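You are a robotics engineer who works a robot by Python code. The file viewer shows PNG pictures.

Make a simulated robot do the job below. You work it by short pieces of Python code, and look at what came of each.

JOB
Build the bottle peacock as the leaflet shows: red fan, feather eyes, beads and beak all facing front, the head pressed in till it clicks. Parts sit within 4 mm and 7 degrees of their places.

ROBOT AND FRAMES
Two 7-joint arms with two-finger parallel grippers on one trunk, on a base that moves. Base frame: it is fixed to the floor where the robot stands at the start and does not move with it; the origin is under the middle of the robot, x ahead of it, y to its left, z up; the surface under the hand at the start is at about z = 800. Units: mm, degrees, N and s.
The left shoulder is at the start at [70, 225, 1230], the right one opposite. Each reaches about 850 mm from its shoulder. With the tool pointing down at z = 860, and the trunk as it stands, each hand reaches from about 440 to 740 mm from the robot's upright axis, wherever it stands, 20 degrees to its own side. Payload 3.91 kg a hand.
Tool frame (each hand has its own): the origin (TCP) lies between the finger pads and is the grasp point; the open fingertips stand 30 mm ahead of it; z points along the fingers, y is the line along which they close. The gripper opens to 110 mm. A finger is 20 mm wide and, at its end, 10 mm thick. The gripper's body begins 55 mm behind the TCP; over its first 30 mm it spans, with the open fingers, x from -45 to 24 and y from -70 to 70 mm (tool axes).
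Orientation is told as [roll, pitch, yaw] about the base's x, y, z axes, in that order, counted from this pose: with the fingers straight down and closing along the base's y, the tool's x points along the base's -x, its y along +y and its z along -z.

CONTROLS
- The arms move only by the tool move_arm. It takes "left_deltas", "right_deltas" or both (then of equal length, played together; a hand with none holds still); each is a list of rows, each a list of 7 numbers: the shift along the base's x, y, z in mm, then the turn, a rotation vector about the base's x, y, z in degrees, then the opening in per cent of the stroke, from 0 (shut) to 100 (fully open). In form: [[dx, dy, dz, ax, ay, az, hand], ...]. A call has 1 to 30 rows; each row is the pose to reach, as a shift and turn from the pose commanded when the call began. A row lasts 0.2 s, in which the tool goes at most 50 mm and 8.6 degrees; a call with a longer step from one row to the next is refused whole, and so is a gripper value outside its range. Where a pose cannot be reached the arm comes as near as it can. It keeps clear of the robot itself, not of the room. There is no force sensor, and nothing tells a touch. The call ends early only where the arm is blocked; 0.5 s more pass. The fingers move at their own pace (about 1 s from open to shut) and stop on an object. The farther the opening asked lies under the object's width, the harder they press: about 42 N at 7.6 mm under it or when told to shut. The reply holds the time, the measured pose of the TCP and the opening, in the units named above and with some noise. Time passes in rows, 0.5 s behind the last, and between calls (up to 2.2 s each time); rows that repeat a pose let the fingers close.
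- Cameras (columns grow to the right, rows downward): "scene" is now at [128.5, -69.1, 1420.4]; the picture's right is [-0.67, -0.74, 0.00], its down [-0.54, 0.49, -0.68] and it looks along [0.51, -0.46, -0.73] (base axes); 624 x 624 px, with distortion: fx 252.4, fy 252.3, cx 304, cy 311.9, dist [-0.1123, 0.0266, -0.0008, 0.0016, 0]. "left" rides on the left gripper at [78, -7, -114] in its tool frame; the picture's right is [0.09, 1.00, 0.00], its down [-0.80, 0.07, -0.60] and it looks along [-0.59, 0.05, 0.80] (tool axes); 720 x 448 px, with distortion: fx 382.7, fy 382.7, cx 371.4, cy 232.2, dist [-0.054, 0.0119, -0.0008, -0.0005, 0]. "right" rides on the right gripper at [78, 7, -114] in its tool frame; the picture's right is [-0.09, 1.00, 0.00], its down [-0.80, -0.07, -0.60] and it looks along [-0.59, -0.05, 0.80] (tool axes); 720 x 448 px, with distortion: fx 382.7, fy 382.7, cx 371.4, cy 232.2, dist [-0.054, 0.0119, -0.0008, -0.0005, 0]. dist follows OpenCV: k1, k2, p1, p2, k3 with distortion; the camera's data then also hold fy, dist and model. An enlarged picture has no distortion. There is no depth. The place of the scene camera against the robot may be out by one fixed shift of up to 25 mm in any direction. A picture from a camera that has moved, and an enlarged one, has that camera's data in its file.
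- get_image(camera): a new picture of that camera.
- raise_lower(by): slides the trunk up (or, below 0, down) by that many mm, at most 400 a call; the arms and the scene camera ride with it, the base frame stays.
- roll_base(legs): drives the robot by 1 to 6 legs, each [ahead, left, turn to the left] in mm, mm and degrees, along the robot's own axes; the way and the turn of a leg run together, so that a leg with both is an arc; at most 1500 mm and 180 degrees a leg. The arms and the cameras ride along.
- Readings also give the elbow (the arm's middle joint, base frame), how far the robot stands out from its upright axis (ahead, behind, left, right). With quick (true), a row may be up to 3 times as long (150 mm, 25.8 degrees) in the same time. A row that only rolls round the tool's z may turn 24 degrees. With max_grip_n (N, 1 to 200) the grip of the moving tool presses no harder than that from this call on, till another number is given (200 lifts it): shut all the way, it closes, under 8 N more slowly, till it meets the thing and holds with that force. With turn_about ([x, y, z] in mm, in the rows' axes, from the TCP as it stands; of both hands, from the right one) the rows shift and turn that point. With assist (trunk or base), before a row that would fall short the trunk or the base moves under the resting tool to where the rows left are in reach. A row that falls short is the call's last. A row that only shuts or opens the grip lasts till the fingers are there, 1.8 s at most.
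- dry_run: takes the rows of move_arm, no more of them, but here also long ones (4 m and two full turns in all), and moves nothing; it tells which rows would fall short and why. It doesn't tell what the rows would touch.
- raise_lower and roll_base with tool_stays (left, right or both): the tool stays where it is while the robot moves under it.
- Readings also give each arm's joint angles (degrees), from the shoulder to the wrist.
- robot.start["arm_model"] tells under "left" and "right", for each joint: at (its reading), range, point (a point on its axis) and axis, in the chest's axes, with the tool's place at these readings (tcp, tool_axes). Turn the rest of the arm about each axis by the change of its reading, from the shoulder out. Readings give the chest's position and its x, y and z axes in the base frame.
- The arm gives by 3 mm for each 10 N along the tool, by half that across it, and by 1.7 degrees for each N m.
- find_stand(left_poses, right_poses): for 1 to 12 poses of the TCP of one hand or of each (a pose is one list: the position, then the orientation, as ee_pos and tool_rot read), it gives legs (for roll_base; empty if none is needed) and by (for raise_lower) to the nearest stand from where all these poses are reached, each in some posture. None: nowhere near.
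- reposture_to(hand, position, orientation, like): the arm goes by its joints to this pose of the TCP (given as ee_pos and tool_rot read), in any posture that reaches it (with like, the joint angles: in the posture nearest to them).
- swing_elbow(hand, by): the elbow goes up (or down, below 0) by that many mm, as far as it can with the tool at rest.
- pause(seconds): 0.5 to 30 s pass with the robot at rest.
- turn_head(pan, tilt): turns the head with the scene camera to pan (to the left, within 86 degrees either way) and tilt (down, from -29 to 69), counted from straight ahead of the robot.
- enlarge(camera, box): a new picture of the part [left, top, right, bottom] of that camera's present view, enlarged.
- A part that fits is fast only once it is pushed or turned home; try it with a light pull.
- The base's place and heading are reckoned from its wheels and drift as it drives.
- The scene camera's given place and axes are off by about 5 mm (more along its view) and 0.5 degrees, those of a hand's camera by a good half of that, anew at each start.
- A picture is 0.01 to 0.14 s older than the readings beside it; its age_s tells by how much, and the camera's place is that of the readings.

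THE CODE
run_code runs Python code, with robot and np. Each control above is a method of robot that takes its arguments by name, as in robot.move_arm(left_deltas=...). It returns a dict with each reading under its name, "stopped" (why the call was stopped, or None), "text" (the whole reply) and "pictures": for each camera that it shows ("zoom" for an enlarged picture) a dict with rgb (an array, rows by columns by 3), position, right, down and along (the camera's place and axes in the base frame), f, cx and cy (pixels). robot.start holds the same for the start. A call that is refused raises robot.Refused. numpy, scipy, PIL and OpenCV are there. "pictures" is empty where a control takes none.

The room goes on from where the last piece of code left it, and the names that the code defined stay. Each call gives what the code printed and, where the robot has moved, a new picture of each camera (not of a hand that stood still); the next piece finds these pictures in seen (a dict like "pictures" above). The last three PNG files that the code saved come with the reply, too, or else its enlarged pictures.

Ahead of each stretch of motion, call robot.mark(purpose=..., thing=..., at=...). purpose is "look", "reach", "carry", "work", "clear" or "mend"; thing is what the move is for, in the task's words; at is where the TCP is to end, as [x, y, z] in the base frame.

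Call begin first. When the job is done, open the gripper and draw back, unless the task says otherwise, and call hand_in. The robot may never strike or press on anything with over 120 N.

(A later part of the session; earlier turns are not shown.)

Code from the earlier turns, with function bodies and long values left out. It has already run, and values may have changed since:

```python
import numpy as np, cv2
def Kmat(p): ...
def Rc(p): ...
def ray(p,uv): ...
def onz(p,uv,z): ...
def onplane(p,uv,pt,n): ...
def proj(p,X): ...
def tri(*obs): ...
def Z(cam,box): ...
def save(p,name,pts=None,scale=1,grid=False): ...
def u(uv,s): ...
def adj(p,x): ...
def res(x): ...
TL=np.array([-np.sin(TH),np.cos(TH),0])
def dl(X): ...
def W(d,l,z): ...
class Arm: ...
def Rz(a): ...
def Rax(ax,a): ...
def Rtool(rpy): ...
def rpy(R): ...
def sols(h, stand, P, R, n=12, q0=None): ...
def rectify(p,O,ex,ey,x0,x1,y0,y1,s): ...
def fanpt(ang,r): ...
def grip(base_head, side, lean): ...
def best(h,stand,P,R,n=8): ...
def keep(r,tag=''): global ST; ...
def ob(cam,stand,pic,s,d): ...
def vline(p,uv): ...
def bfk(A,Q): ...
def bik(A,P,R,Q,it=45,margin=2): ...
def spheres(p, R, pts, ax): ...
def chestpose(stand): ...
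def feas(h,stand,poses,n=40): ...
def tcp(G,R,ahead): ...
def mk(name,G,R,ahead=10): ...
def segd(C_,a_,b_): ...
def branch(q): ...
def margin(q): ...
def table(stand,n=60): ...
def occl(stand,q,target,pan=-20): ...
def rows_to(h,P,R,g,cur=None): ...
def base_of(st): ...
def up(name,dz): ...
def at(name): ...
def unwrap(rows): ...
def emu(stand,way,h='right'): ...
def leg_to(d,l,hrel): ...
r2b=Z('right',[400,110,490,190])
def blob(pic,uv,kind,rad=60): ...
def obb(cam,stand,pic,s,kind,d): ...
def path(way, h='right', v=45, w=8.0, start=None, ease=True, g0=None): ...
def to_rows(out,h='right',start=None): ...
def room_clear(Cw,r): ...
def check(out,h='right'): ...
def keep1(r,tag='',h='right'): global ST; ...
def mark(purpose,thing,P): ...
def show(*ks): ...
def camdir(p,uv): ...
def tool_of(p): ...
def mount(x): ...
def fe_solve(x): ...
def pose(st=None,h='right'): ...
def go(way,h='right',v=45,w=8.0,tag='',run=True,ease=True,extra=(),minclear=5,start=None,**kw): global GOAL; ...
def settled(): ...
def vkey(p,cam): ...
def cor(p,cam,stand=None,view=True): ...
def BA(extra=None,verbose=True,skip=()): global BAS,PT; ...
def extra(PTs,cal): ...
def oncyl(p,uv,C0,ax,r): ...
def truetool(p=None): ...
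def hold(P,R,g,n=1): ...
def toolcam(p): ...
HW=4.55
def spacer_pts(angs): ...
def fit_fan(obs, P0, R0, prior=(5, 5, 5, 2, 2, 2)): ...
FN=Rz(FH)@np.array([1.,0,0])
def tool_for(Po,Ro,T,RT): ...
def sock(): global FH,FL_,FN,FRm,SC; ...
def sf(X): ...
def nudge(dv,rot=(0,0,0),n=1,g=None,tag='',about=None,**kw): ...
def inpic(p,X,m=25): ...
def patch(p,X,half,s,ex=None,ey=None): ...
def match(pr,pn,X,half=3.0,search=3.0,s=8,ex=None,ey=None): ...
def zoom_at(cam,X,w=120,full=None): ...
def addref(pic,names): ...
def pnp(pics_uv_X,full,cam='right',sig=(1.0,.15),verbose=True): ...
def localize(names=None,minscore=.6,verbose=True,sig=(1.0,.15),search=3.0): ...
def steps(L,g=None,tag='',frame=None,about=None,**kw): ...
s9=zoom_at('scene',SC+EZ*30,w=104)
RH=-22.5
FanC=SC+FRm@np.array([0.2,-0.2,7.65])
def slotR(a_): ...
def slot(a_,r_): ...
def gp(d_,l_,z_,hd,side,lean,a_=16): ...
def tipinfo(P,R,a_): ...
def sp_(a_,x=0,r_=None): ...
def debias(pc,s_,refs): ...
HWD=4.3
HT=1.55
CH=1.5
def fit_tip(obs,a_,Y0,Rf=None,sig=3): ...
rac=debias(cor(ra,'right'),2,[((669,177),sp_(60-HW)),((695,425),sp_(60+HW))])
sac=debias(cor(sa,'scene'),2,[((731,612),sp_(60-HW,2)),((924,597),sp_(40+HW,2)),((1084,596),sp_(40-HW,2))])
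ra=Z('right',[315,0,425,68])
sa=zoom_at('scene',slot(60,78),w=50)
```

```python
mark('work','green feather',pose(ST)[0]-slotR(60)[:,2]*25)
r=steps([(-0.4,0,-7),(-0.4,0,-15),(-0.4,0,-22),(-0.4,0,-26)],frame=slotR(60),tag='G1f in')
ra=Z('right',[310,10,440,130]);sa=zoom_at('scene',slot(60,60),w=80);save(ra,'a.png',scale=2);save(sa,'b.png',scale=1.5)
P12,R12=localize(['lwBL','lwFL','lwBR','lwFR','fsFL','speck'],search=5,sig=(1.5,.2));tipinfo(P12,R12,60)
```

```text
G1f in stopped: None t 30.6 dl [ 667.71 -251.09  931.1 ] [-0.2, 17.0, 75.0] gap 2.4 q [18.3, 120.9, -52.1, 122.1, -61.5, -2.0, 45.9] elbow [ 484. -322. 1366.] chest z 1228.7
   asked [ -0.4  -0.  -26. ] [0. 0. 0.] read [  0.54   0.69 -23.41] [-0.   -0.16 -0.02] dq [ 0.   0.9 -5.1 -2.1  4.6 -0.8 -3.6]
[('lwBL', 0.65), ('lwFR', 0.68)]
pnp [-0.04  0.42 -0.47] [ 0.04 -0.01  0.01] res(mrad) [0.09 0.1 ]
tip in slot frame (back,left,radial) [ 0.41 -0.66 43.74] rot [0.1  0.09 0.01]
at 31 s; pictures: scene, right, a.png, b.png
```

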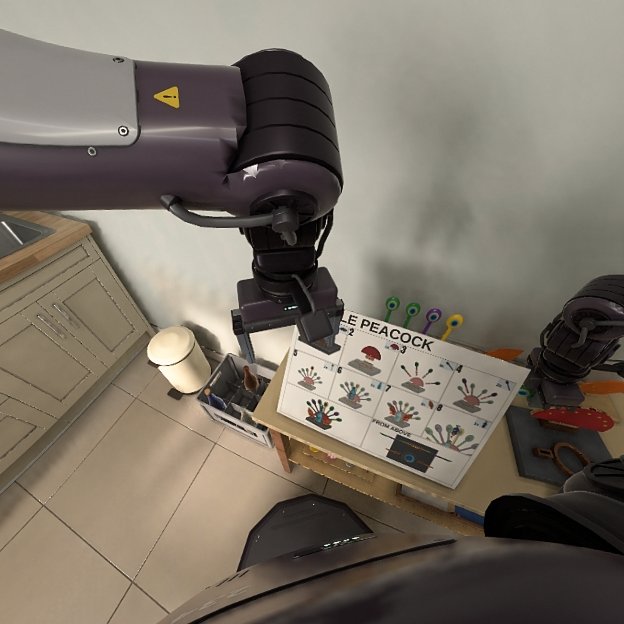

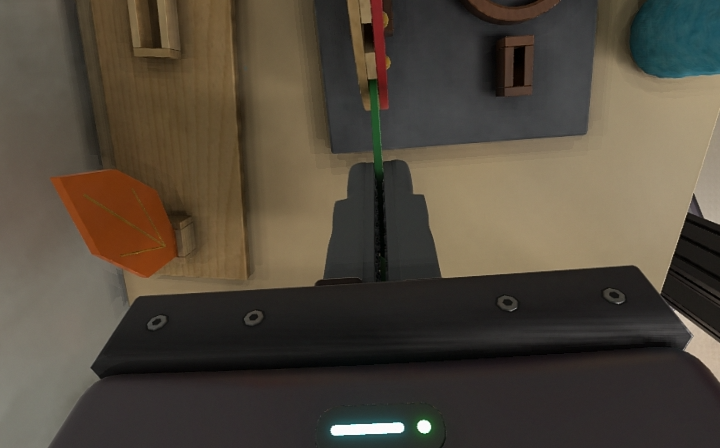

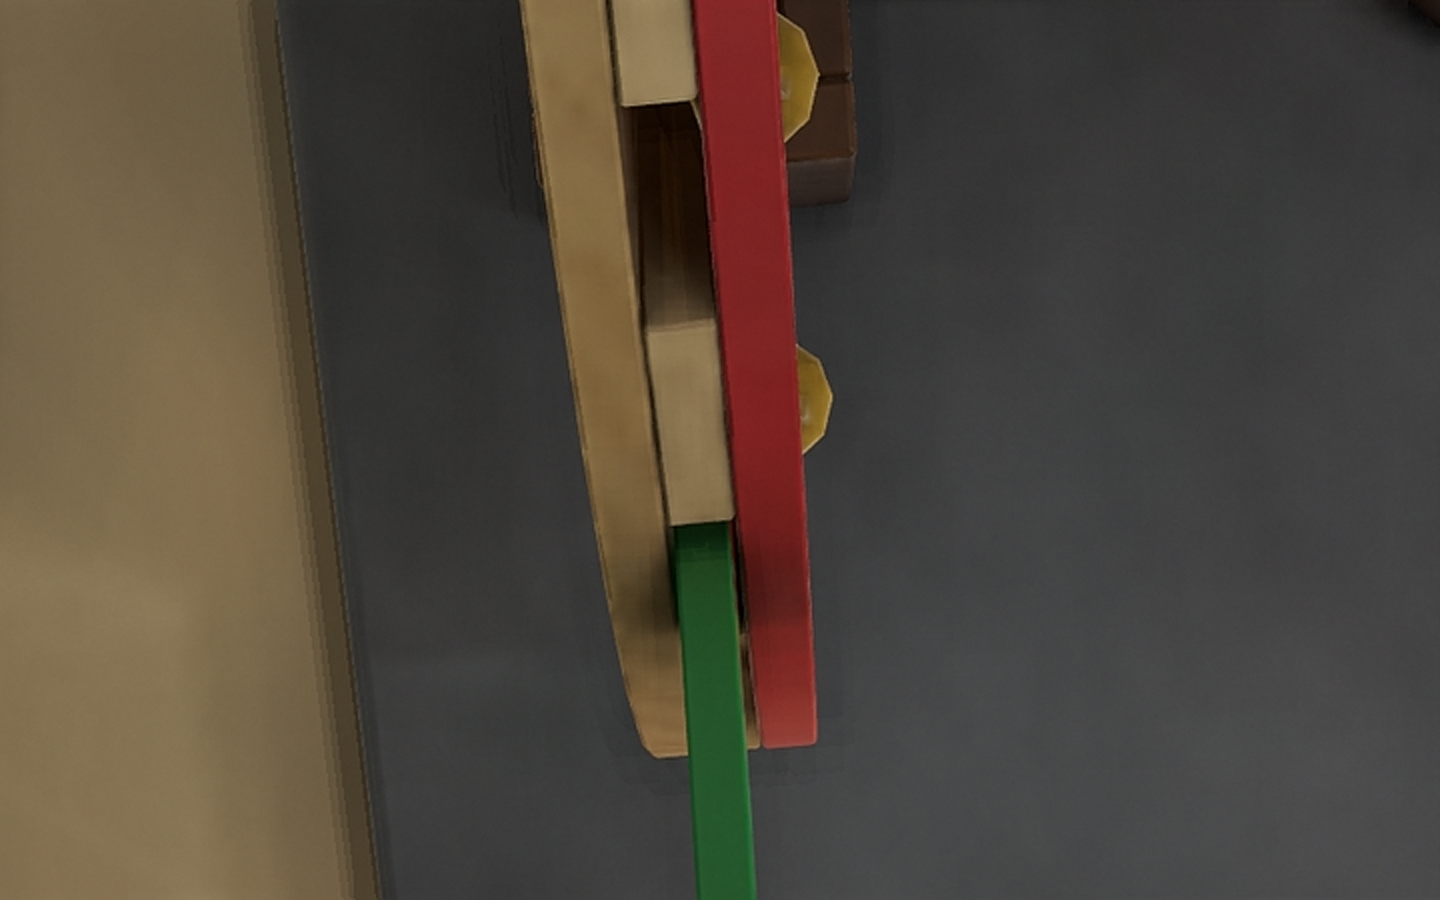

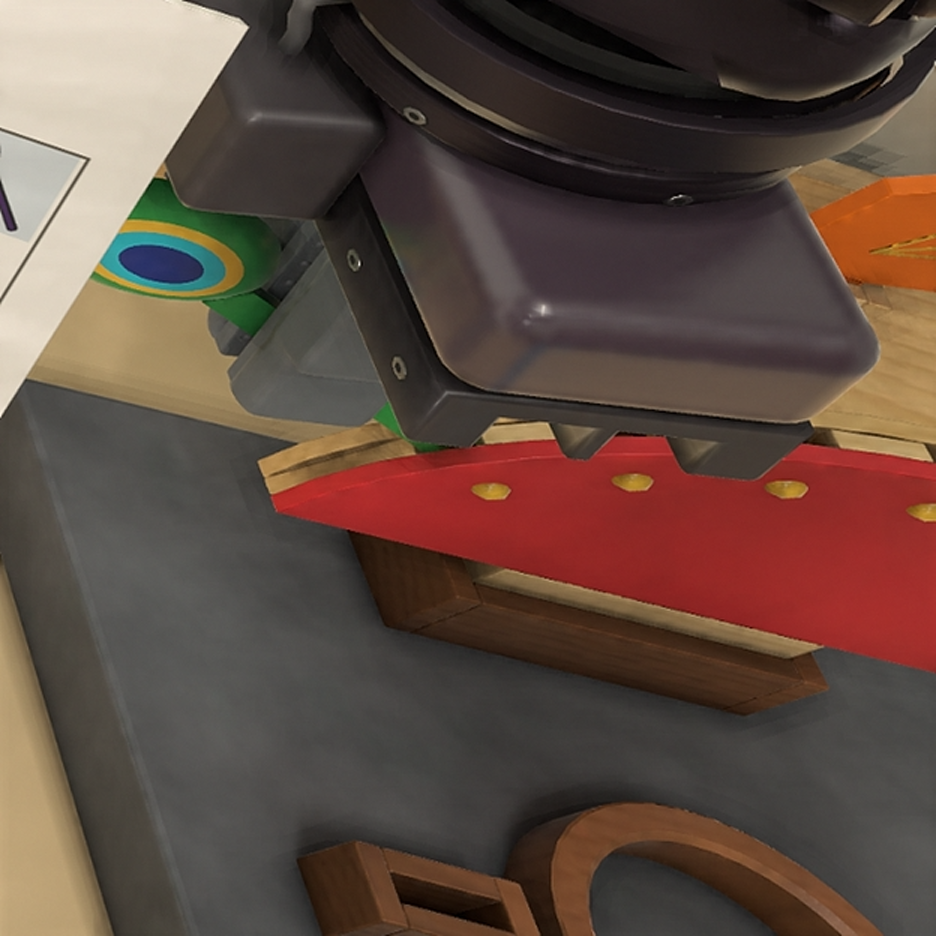

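```python
def scene_shift(names=('lwBL','lwFL','fsFR','lwBR'),ref=None):
    full=robot.get_image(camera='scene')['pictures']['scene'];out=[]
    for k in names:
        z_=zoom_at('scene',PT[k],w=104,full=full);zc=cor(z_,'scene',view=False);uv,sc_=match(cor(s9,'scene',2,view=False),zc,PT[k],half=6,search=5,s=5)
        if uv is not None: out.append((k,(sf(onz(zc,uv,PT[k][2]))-sf(PT[k]))[:2].round(2).tolist(),round(sc_,2)))
    print('plate shift',out)
def eye_at(a_,off=-4.6,r_=175):
    z_=zoom_at('scene',slot(a_,r_)+FN*off,w=50);zc=cor(z_,'scene',view=False);uv=proj(zc,slot(a_,r_)+FN*off)[0]
    im=z_['rgb'].astype(float);m=(im[...,2]>im[...,1]*1.25)&(im[...,2]>im[...,0]*1.25)&(im[...,1]<80);n_,lab,stt,cen=cv2.connectedComponentsWithStats(m.astype(np.uint8))
    c_=[cen[i] for i in range(1,n_) if stt[i,4]>200]
    if not c_:print('no eye');return z_
    c_=min(c_,key=lambda x:np.hypot(*(x-uv)));X=onplane(zc,c_,FanC+FN*(off+0.8),FN);Y=(X-FanC)@slotR(a_);print('eye',a_,'left %.1f radial %.1f'%(Y[1],Y[2]));return z_
eye_at(60);scene_shift()
r=steps([(0,0,-2.2)],frame=slotR(60),tag='G1f press')
z_=eye_at(60);scene_shift();ra2=Z('right',[310,10,440,130]);save(ra2,'a.png',scale=1)
g_=lambda p:cv2.cvtColor(p['rgb'],cv2.COLOR_RGB2GRAY).astype(np.float32)
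print(cv2.phaseCorrelate(g_(ra)[:240,250:430],g_(ra2)[:240,250:430]))
```

```text
eye 60 left 0.2 radial 172.8
plate shift [('lwBL', [0.01, 0.1], 0.91), ('lwFL', [-0.01, 0.12], 0.95), ('fsFR', [-0.07, -0.24], 0.91), ('lwBR', [-0.04, 0.18], 0.97)]
G1f press stopped: None t 31.0 dl [ 668.01 -251.29  931.2 ] [-0.3, 16.9, 75.1] gap 2.4 q [18.4, 121.0, -52.4, 121.8, -61.1, -1.8, 45.5] elbow [ 484. -322. 1366.] chest z 1229.1
   asked [-0.  -0.  -2.2] [0. 0. 0.] read [ 0.27 -0.21 -0.16] [ 0.1  -0.16 -0.02] dq [ 0.1  0.1 -0.3 -0.3  0.4  0.2 -0.4]
eye 60 left 0.3 radial 172.6
plate shift [('lwBL', [0.01, 0.24], 0.93), ('lwFL', [0.01, 0.33], 0.96), ('fsFR', [-0.02, 0.02], 0.89), ('lwBR', [0.07, 0.32], 0.96)]
((-0.2449156410553428, 0.5145615144911062), 0.9416440384476273)
at 31 s; pictures: scene, a.png
```

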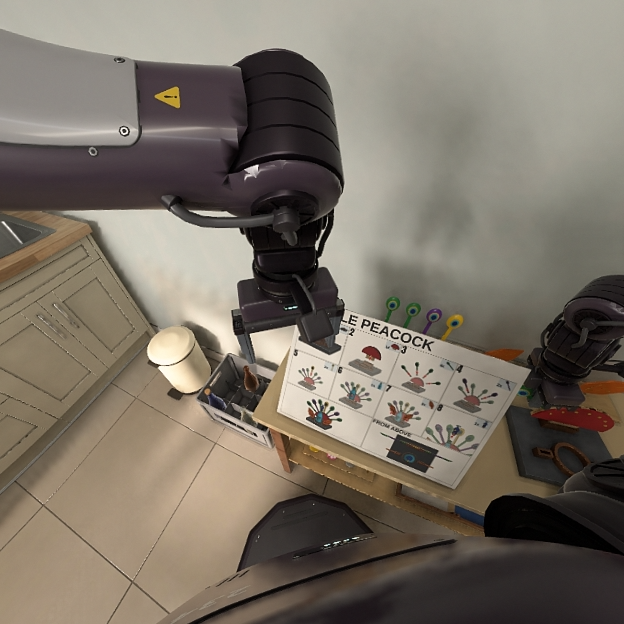

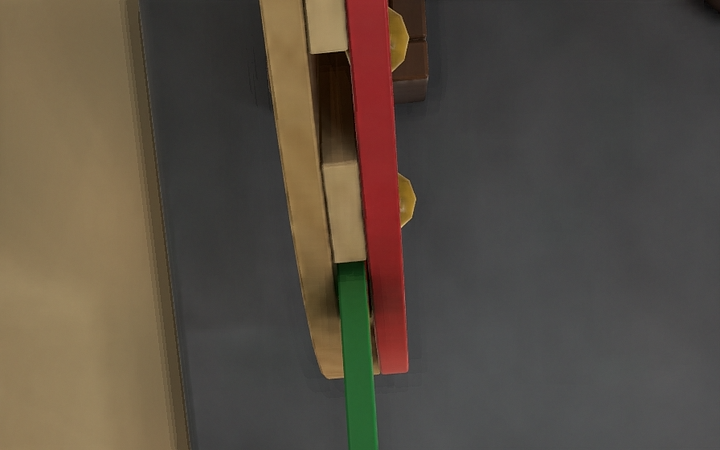

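```python
def release(un,back,g=20,tag='release',thing='feather'):
    P,R=pose(ST);un=np.array(un,float);b=-R[:,2]*back
    mark('clear',thing,P+un+b)
    n_=int(np.ceil(back/28))
    L=[(*un,0,0,0,0),(*un,0,0,0,g)]+[(*(un+b*(i+1)/n_),0,0,0,g) for i in range(n_)]
    return steps(L,frame=np.eye(3),tag=tag)
r=release(slotR(60)[:,2]*4,52,thing='green feather')
z_=eye_at(60);ra=Z('right',[310,20,440,190]);save(ra,'a.png',scale=2)
```

```text
release stopped: None t 32.8 dl [ 666.93 -236.91  979.8 ] [-0.2, 17.1, 75.0] gap 22.4 q [21.1, 125.2, -45.2, 125.6, -68.3, 4.0, 48.1] elbow [ 468. -321. 1384.] chest z 1229.3
   asked [ 4.51 18.03 51.75] [0. 0. 0.] read [ 4.5 13.7 48.6] [-0.17  0.14 -0.13] dq [ 2.7  4.2  7.2  3.8 -7.2  5.8  2.6]
eye 60 left 3.6 radial 173.2
at 33 s; pictures: scene, right, a.png
```

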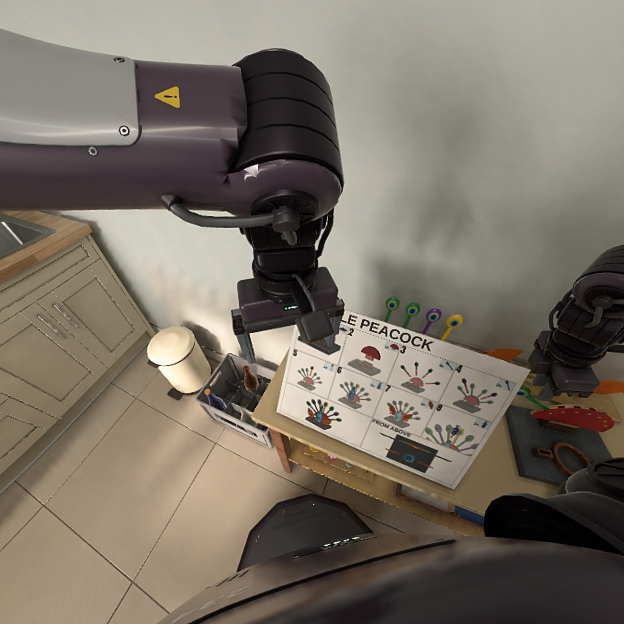

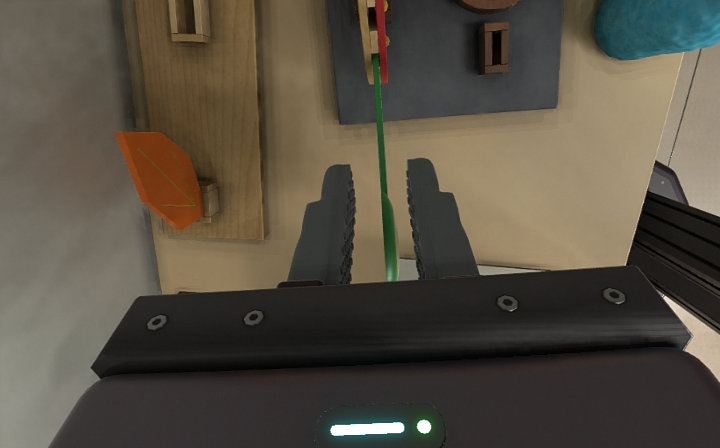

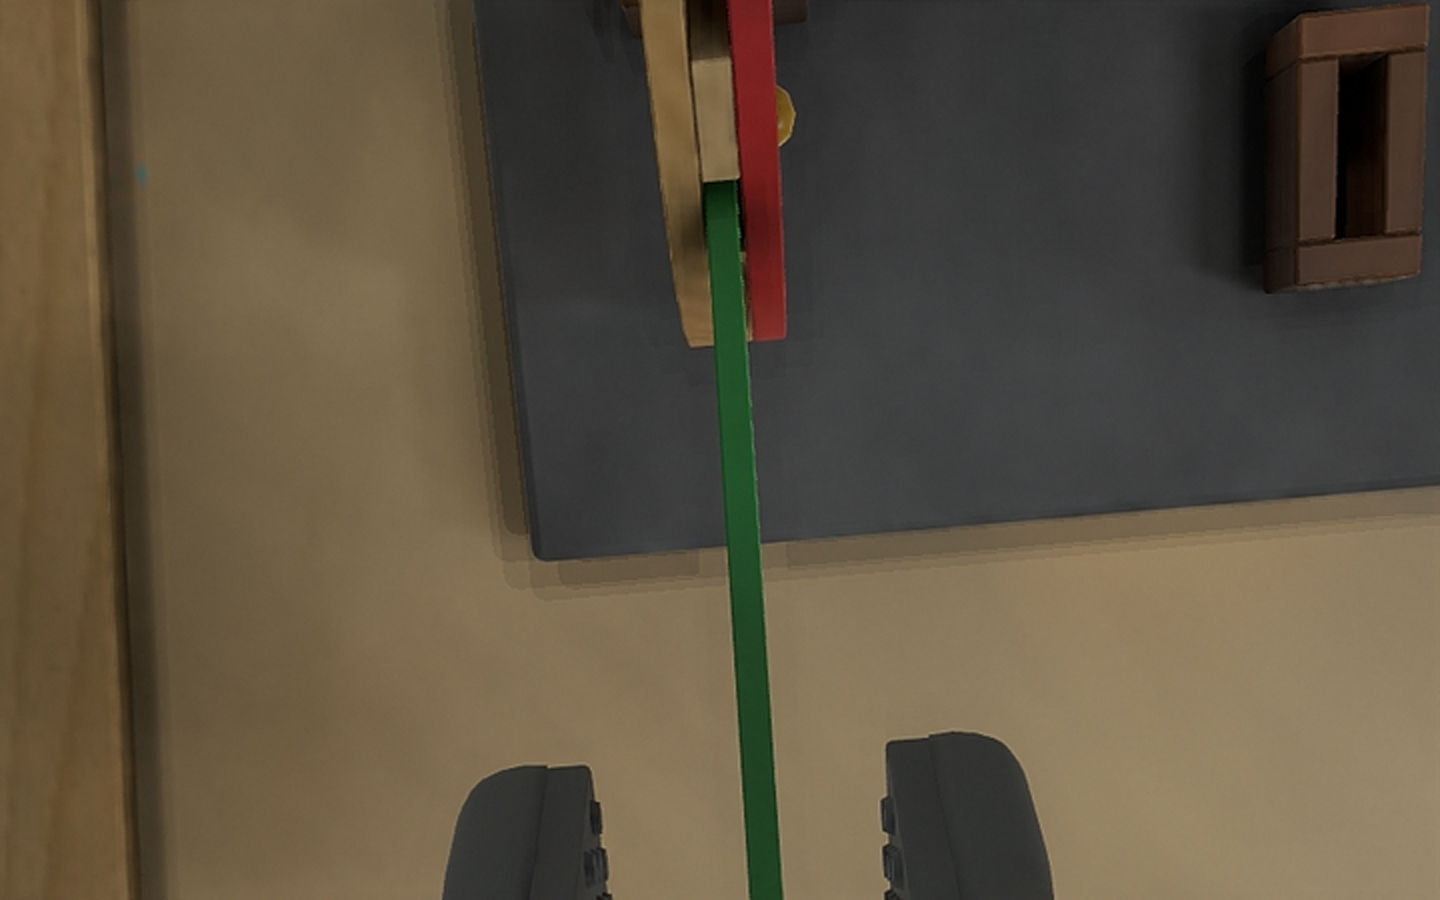

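```python
P_,R_=pose(ST)
Rb_=Rax(TL,-2.3)@grip(RH,-1,0);Gb=W(811.0,92.8,937.2)
mark('reach','green feather',tcp(Gb,Rb_,10))
r=go([(P_+W(2,-4,28),R_,20),(W(722,-205,1022),grip(-18,-1,6),20),(W(785,-30,1022),Rb_,20),(W(806,80,1014),Rb_,20),(tcp(Gb,Rb_,64),Rb_,20)],start=(P_,R_),v=46,tag='G2b pre')
ra=Z('right',[310,70,450,230]);save(ra,'a.png',scale=2)
```

```text
10 rows ({'back': (17, 9), 'side': (265, 1), 'leaf': (41, 0), 'table': (166, 9)}, array([-52., 140.,  32.,  85., -61.,  28.,  76.]), 0.0)
G2b pre stopped: None t 35.3 dl [ 805.98   95.83 1002.1 ] [-2.2, -0.2, 67.6] gap 22.4 q [-50.1, 140.2, 31.0, 87.3, -59.7, 28.6, 77.7] elbow [ 613. -120. 1368.] chest z 1230.0
   miss [-2.45  3.03  0.95] [0.2 0.1 0.1]
at 35 s; pictures: scene, right, a.png
```

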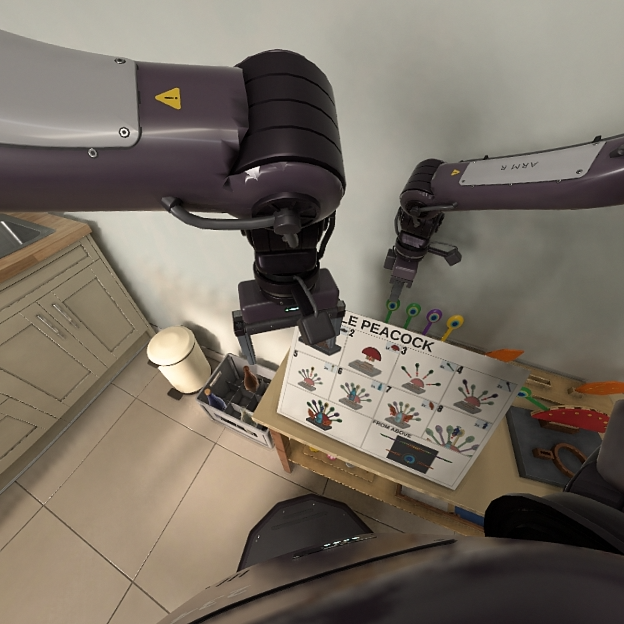

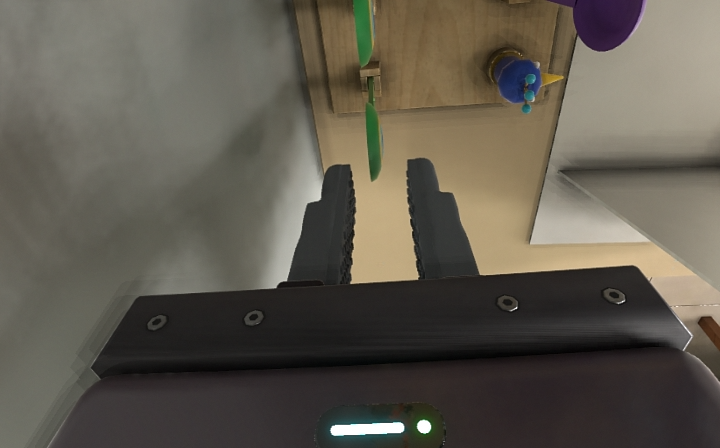

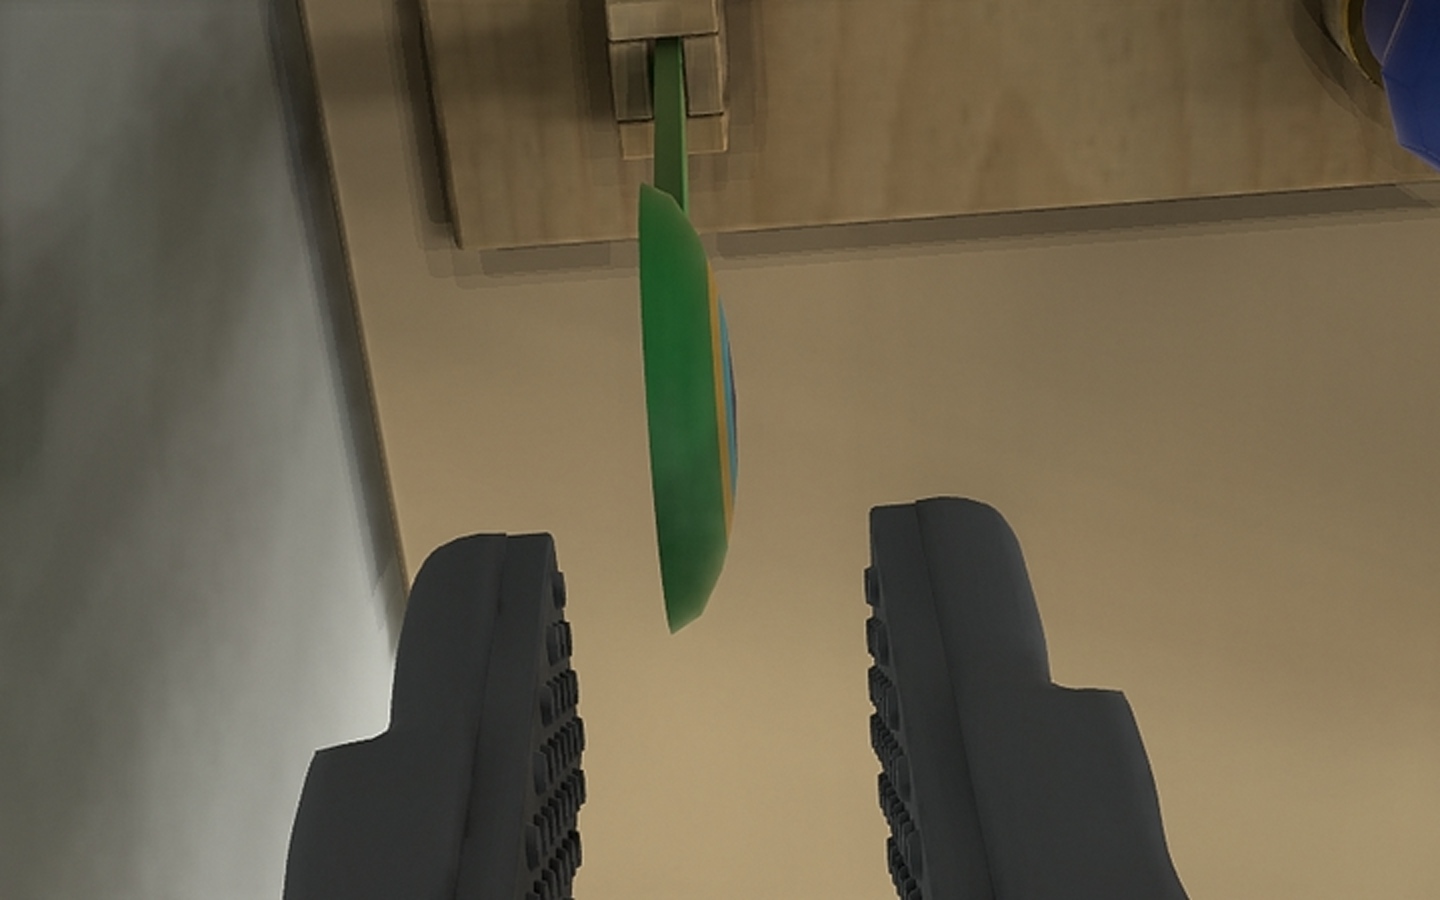

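```python
BA_,BB_=17.7,25.0
def bowl_in_tool(pic,s_,uv1,uv2,z0,alpha=0,apex=None):
    # alpha: angle of the feather's tip direction from tool z toward +x
    tc=toolcam(pic);al=np.radians(alpha);ax=np.array([np.sin(al),np.cos(al)]);bx=np.array([np.cos(al),-np.sin(al)]);A_=[];b_=[]
    for uv,sg in((uv1,1),(uv2,-1)):
        o,v=ray(tc,u(uv,s_));d_=v[[0,2]]/np.linalg.norm(v[[0,2]]);n_=np.array([d_[1],-d_[0]]);sup=np.hypot(BA_*(n_@bx),BB_*(n_@ax))
        A_.append(n_);b_.append(n_@o[[0,2]]-sg*sup)
    free=np.linalg.solve(A_,b_);A_.append(np.array([0,.3]));b_.append(z0*.3);c_=np.linalg.lstsq(np.array(A_),np.array(b_),rcond=None)[0]
    ys=[]
    for uv in (uv1,uv2)+((apex,) if apex else ()):
        o,v=ray(tc,u(uv,s_));t=((c_-o[[0,2]])@v[[0,2]])/(v[[0,2]]@v[[0,2]]);ys.append((o+t*v)[1])
    print('bowl centre x,z',c_,'free',free,'y of back rim / apex',np.array(ys));return c_,ys
P13,R13=truetool(ra);print((Gb-P13)@R13)
c_,ys=bowl_in_tool(ra,2,(642,183),(673,633),64.5,apex=(738,430))
tc=toolcam(ra);print('handle at holder',[onplane(tc,u(uv,2),[0,0,64.5+104.5],[0,0,1]) for uv in [(654,40),(683,38)]])
rh1=Z('right',[470,40,590,120]);save(rh1,'a.png',scale=2)
```

```text
[ 2.13 -1.46 65.45]
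bowl centre x,z [ 4.66 63.6 ] free [ 6.1  60.14] y of back rim / apex [-4.41 -4.81  2.3 ]
handle at holder [array([  9.56,  -5.58, 169.  ]), array([  9.48,  -1.88, 169.  ])]
at 35 s; pictures: a.png
```

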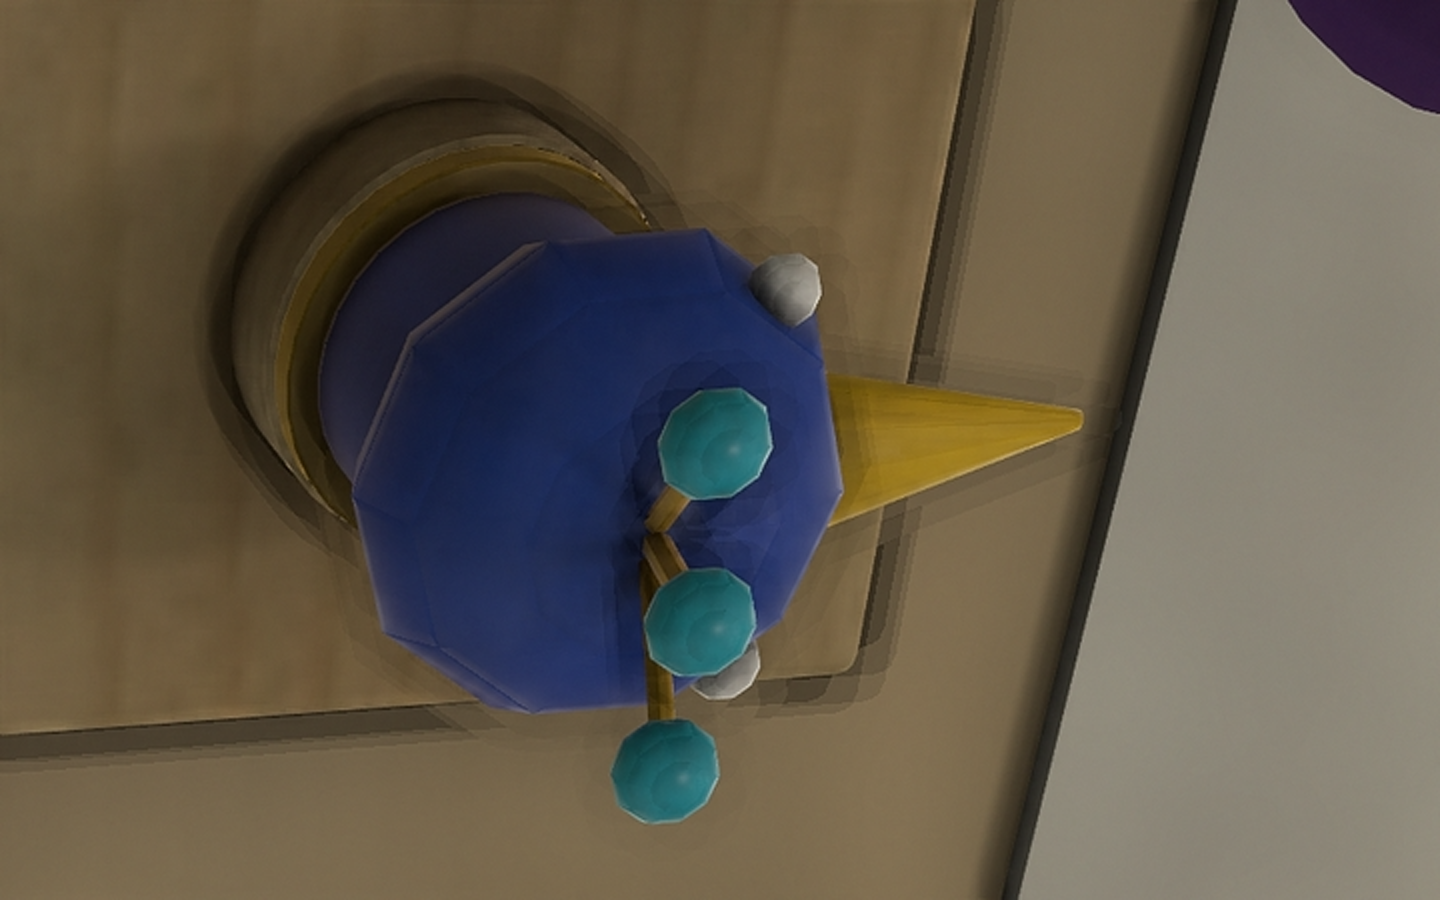

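```python
ob('right',2,rh1,2,dict(hEyeR=(787,289),hBeak=(1080,419),hC1=(716,444),hC2=(701,621),hC3=(665,771)))
ob('right',2,r2b,1.5,dict(hBeak=(670,243),hC1=(509,480),hC2=(562,519),hC3=(611,544)))
Pg=P13+R13@[4.8,-1.15,54];
r=go([(P13+R13@[4,-1.15,20],R13,20),(Pg,R13,18)],start=(P13,R13),v=26,extra=hold(Pg,R13,0),tag='G2b grip',max_grip_n=35)
ra=Z('right',[310,50,450,290]);rb=Z('right',[320,60,440,135]);save(ra,'a.png',scale=2);save(rb,'b.png',scale=2)
rh2=Z('right',[490,40,650,150]);save(rh2,'c.png',scale=2)
```

```text
5 rows ({'back': (15, 4), 'side': (468, 0), 'leaf': (124, 3), 'table': (114, 3)}, array([-58., 140.,  31.,  85., -54.,  25.,  78.]), 0.0)
G2b grip stopped: None t 37.3 dl [809.09  88.57 947.7 ] [-2.3, 0.0, 67.5] gap 5.6 q [-56.5, 139.4, 30.3, 86.5, -54.3, 24.2, 78.7] elbow [ 628. -117. 1345.] chest z 1230.0
   miss [-1.17 -1.53 -0.92] [-0.15 -0.14 -0.04]
at 37 s; pictures: scene, right, a.png, b.png, c.png
```

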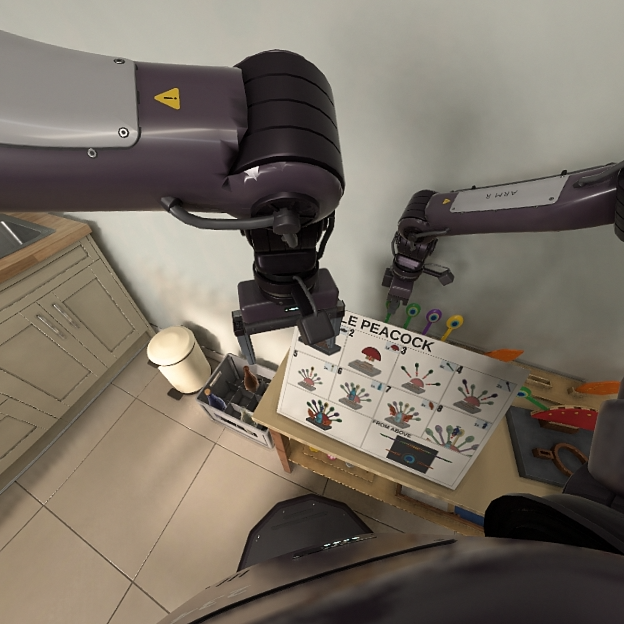

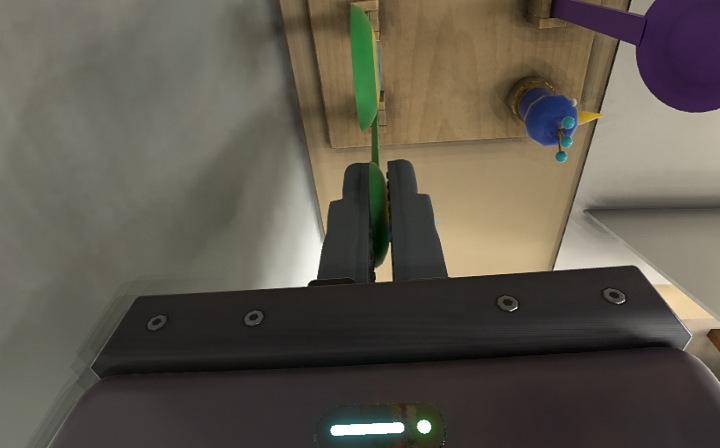

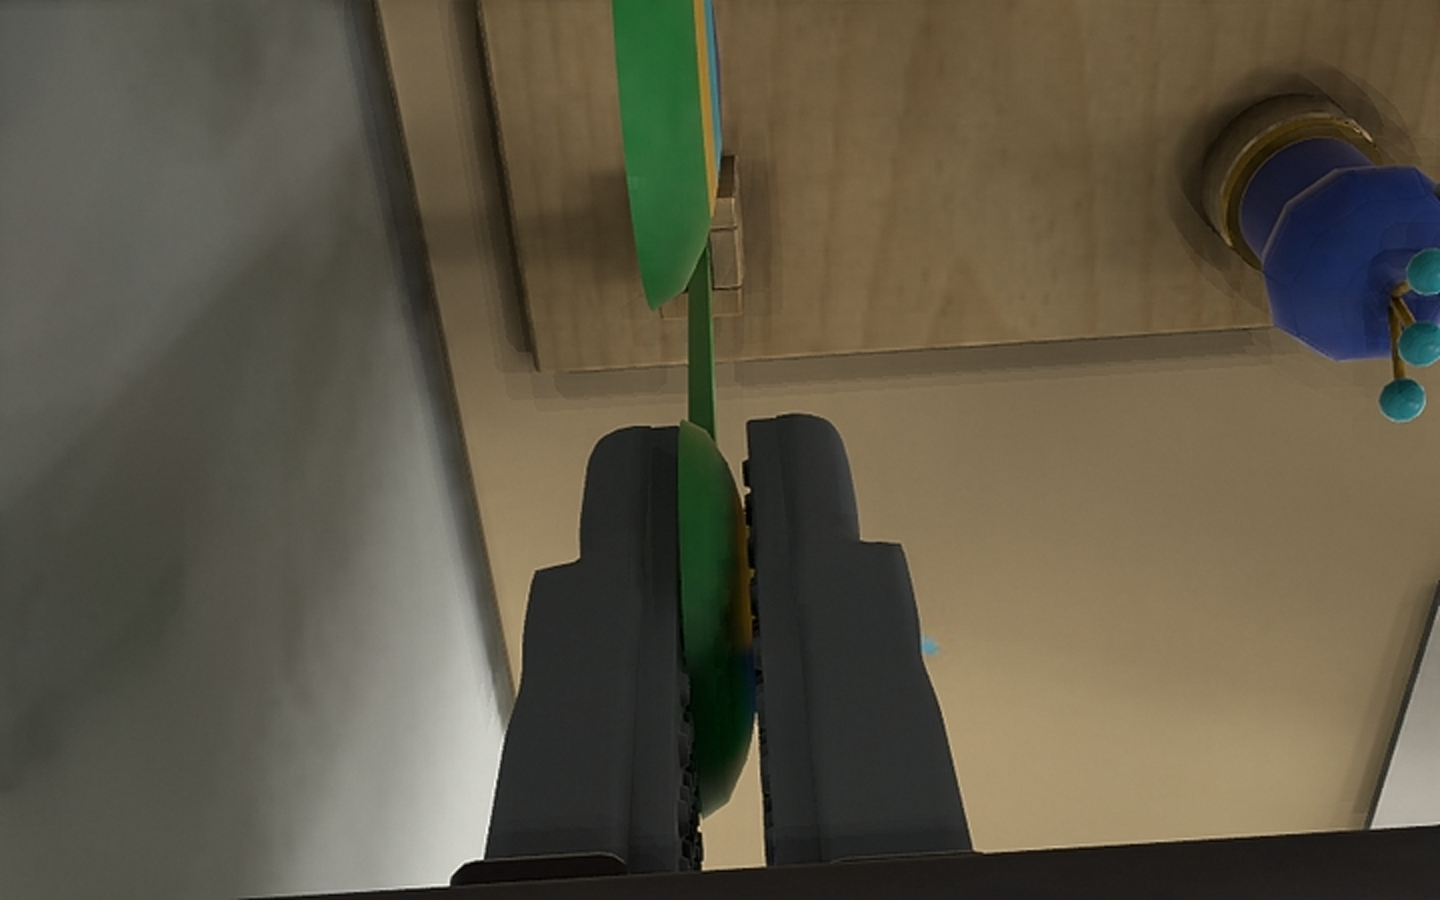

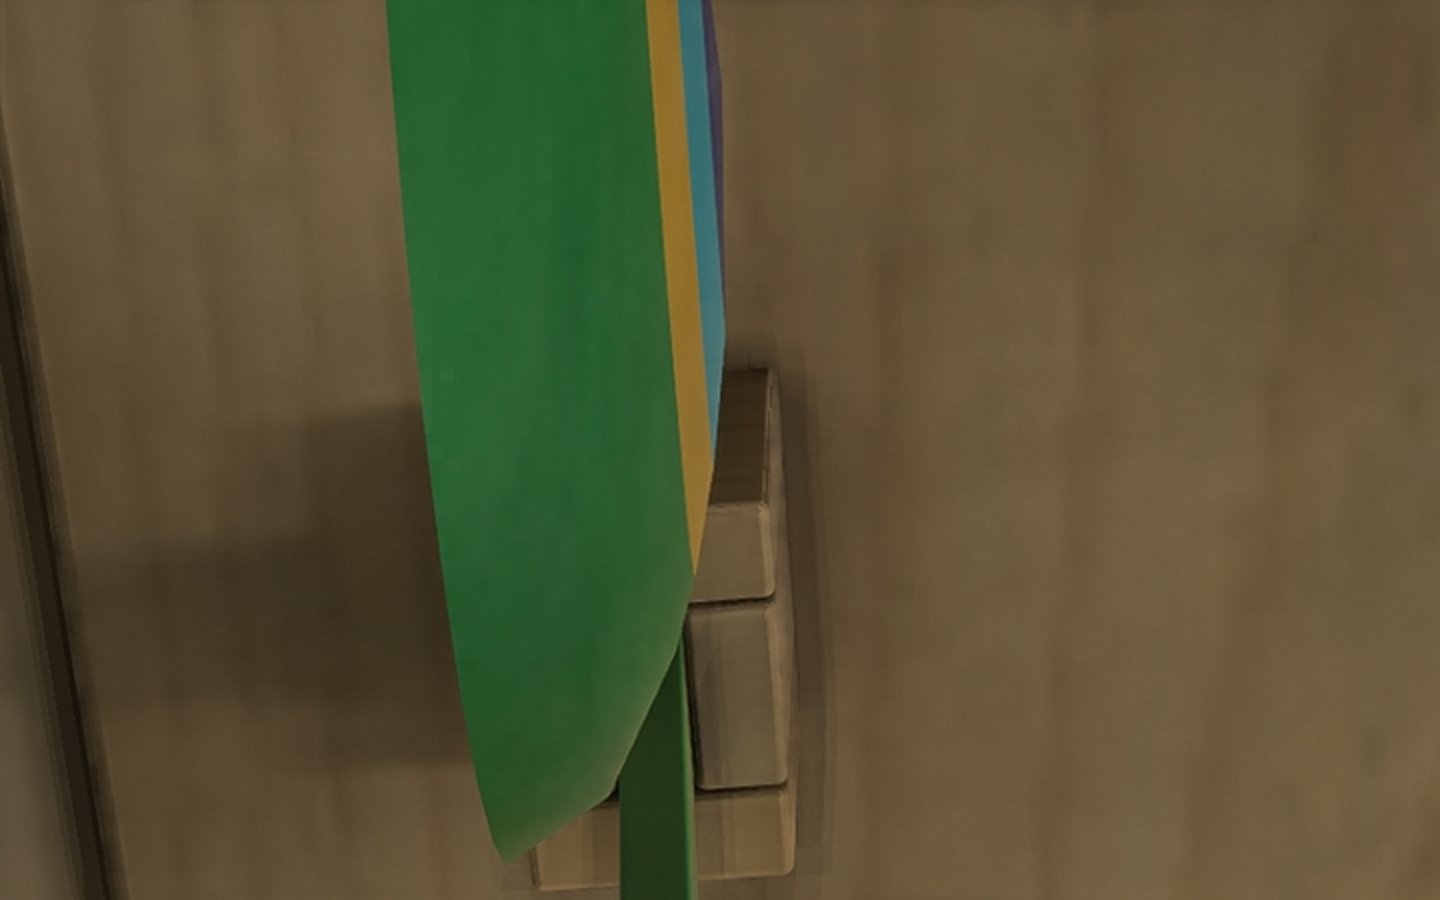

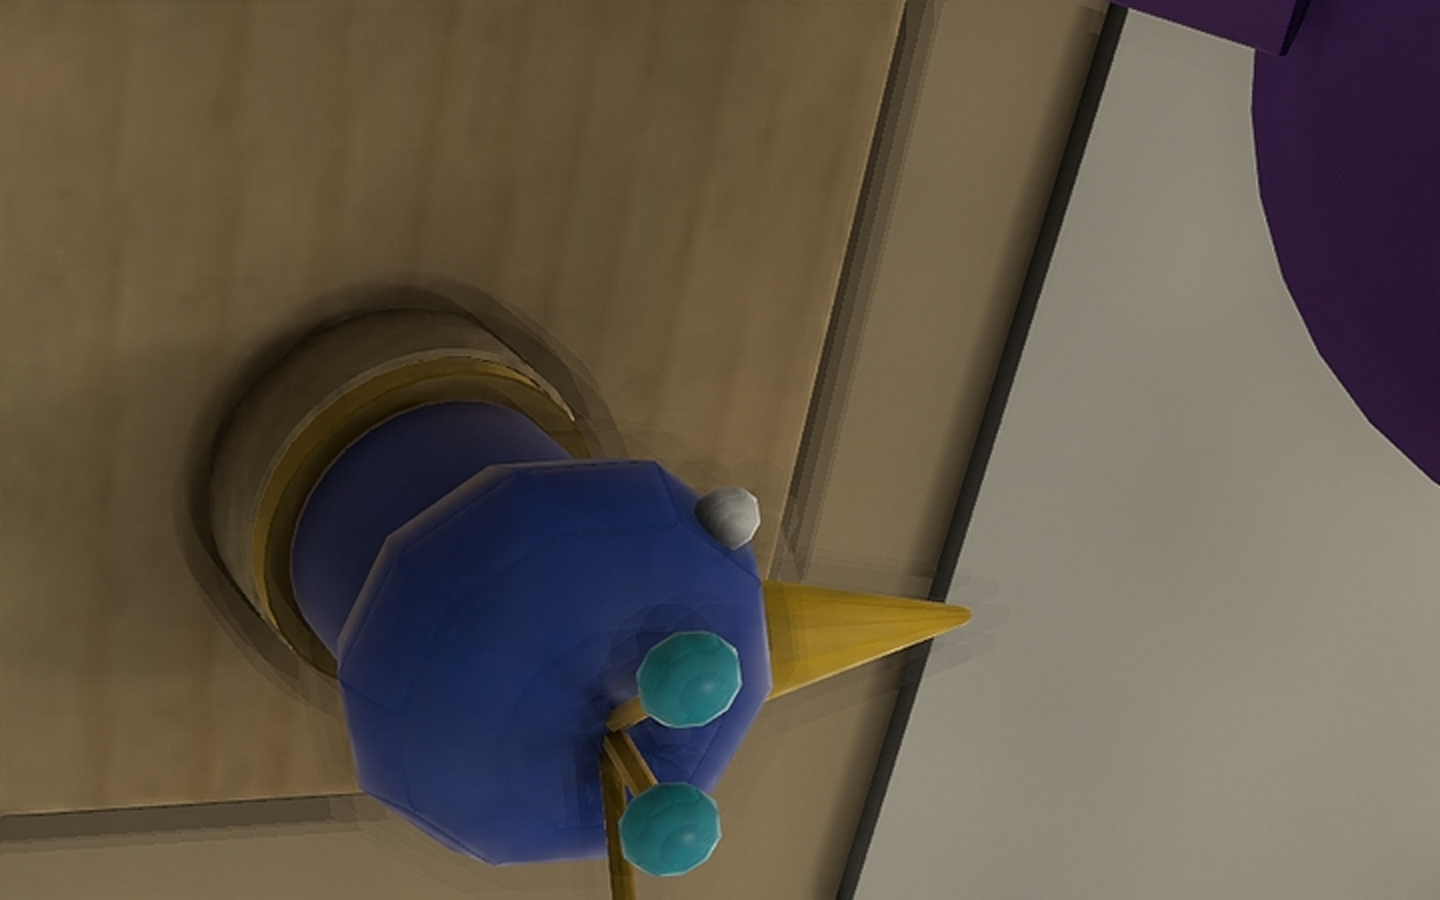

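```python
ob('right',2,rh2,2,dict(hEyeR=(728,518),hBeak=(968,614),hC1=(689,679),hC2=(670,829)))
P14,R14=truetool(ra)
c_,ys=bowl_in_tool(ra,2,(683,420),(704,815),9.5)
LF=128.3
FT=np.array([c_[0],-1.6,c_[1]+LF]);FRT=np.array([[0,-1,0],[-1,0,0],[0,0,-1.]]);print(FT,R14.T@Rz(RH))
def fway(d_,l_,z_,hd,ang):
    Rf=Rax(Rz(hd)[:,0],-ang)@Rz(hd);return (*tool_for(W(d_,l_,z_),Rf,FT,FRT),0)
Pe,Re=tool_for(slot(20,83),slotR(20),FT,FRT);print(dl(Pe))
mark('carry','green feather',Pe-slotR(20)[:,2]*38)
way=[(P14-R14[:,2]*36,R14,0),fway(772,72,868,-22.5,0),fway(762,-120,912,-21,5),fway(728,-300,948,-16,17),(Pe+slotR(20)[:,2]*10+FN*8,Re,0),(Pe,Re,0)]
r=go(way,start=(P14,R14),v=42,tag='G2b to slot')
```

```text
bowl centre x,z [-1.24  8.73] free [-0.42  7.45] y of back rim / apex [-2.75 -3.47]
[ -1.24  -1.6  137.03] [[ 0.   -1.   -0.  ]
 [-1.   -0.   -0.04]
 [ 0.04  0.   -1.  ]]
[ 670.7  -289.37 1060.26]
13 rows ({'back': (16, 0), 'side': (258, 12), 'leaf': (82, 8), 'table': (136, 0)}, array([ 32., 133., -46., 121., -78.,  11.,  35.]), 0.0)
G2b to slot stopped: None t 40.4 dl [ 670.24 -291.93 1061.8 ] [-0.1, 19.9, 74.8] gap 5.6 q [24.3, 139.5, -46.0, 122.8, -68.8, 15.0, 37.1] elbow [ 412. -301. 1435.] chest z 1229.2
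   miss [-0.46 -2.57  1.54] [ 0.11 -0.08 -0.26]
at 40 s; pictures: scene, right
```

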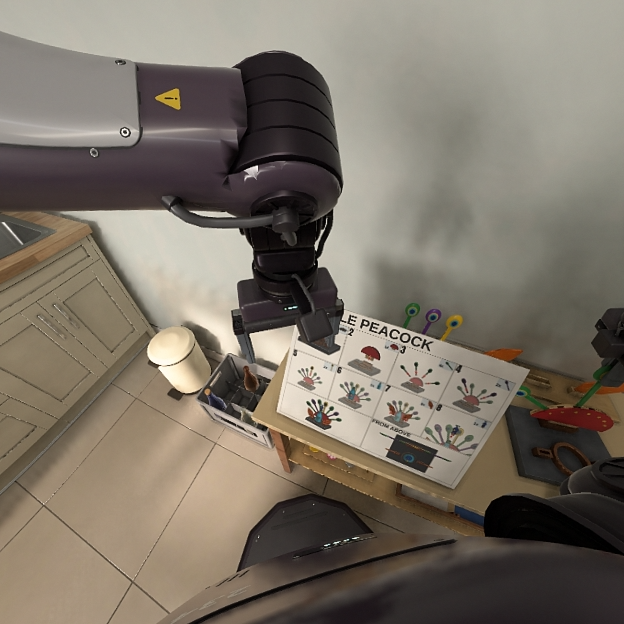

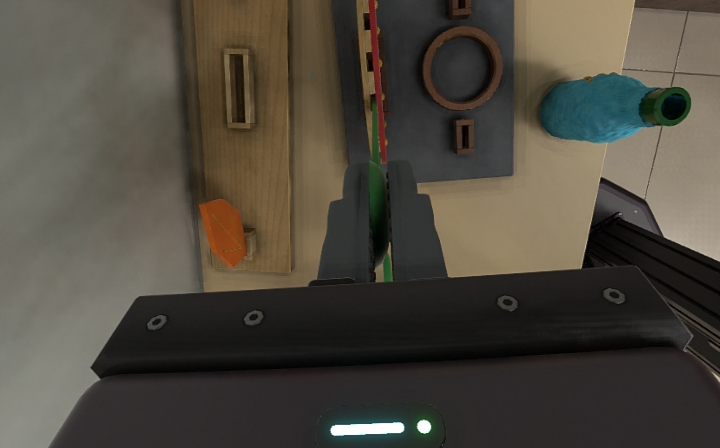

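```python
ra=Z('right',[320,65,430,135]);sa=zoom_at('scene',slot(20,82),w=50);save(ra,'a.png',scale=2);save(sa,'b.png',scale=2)
rbot=Z('right',[530,55,700,165])
```

```text
at 40 s; pictures: a.png, b.png
```

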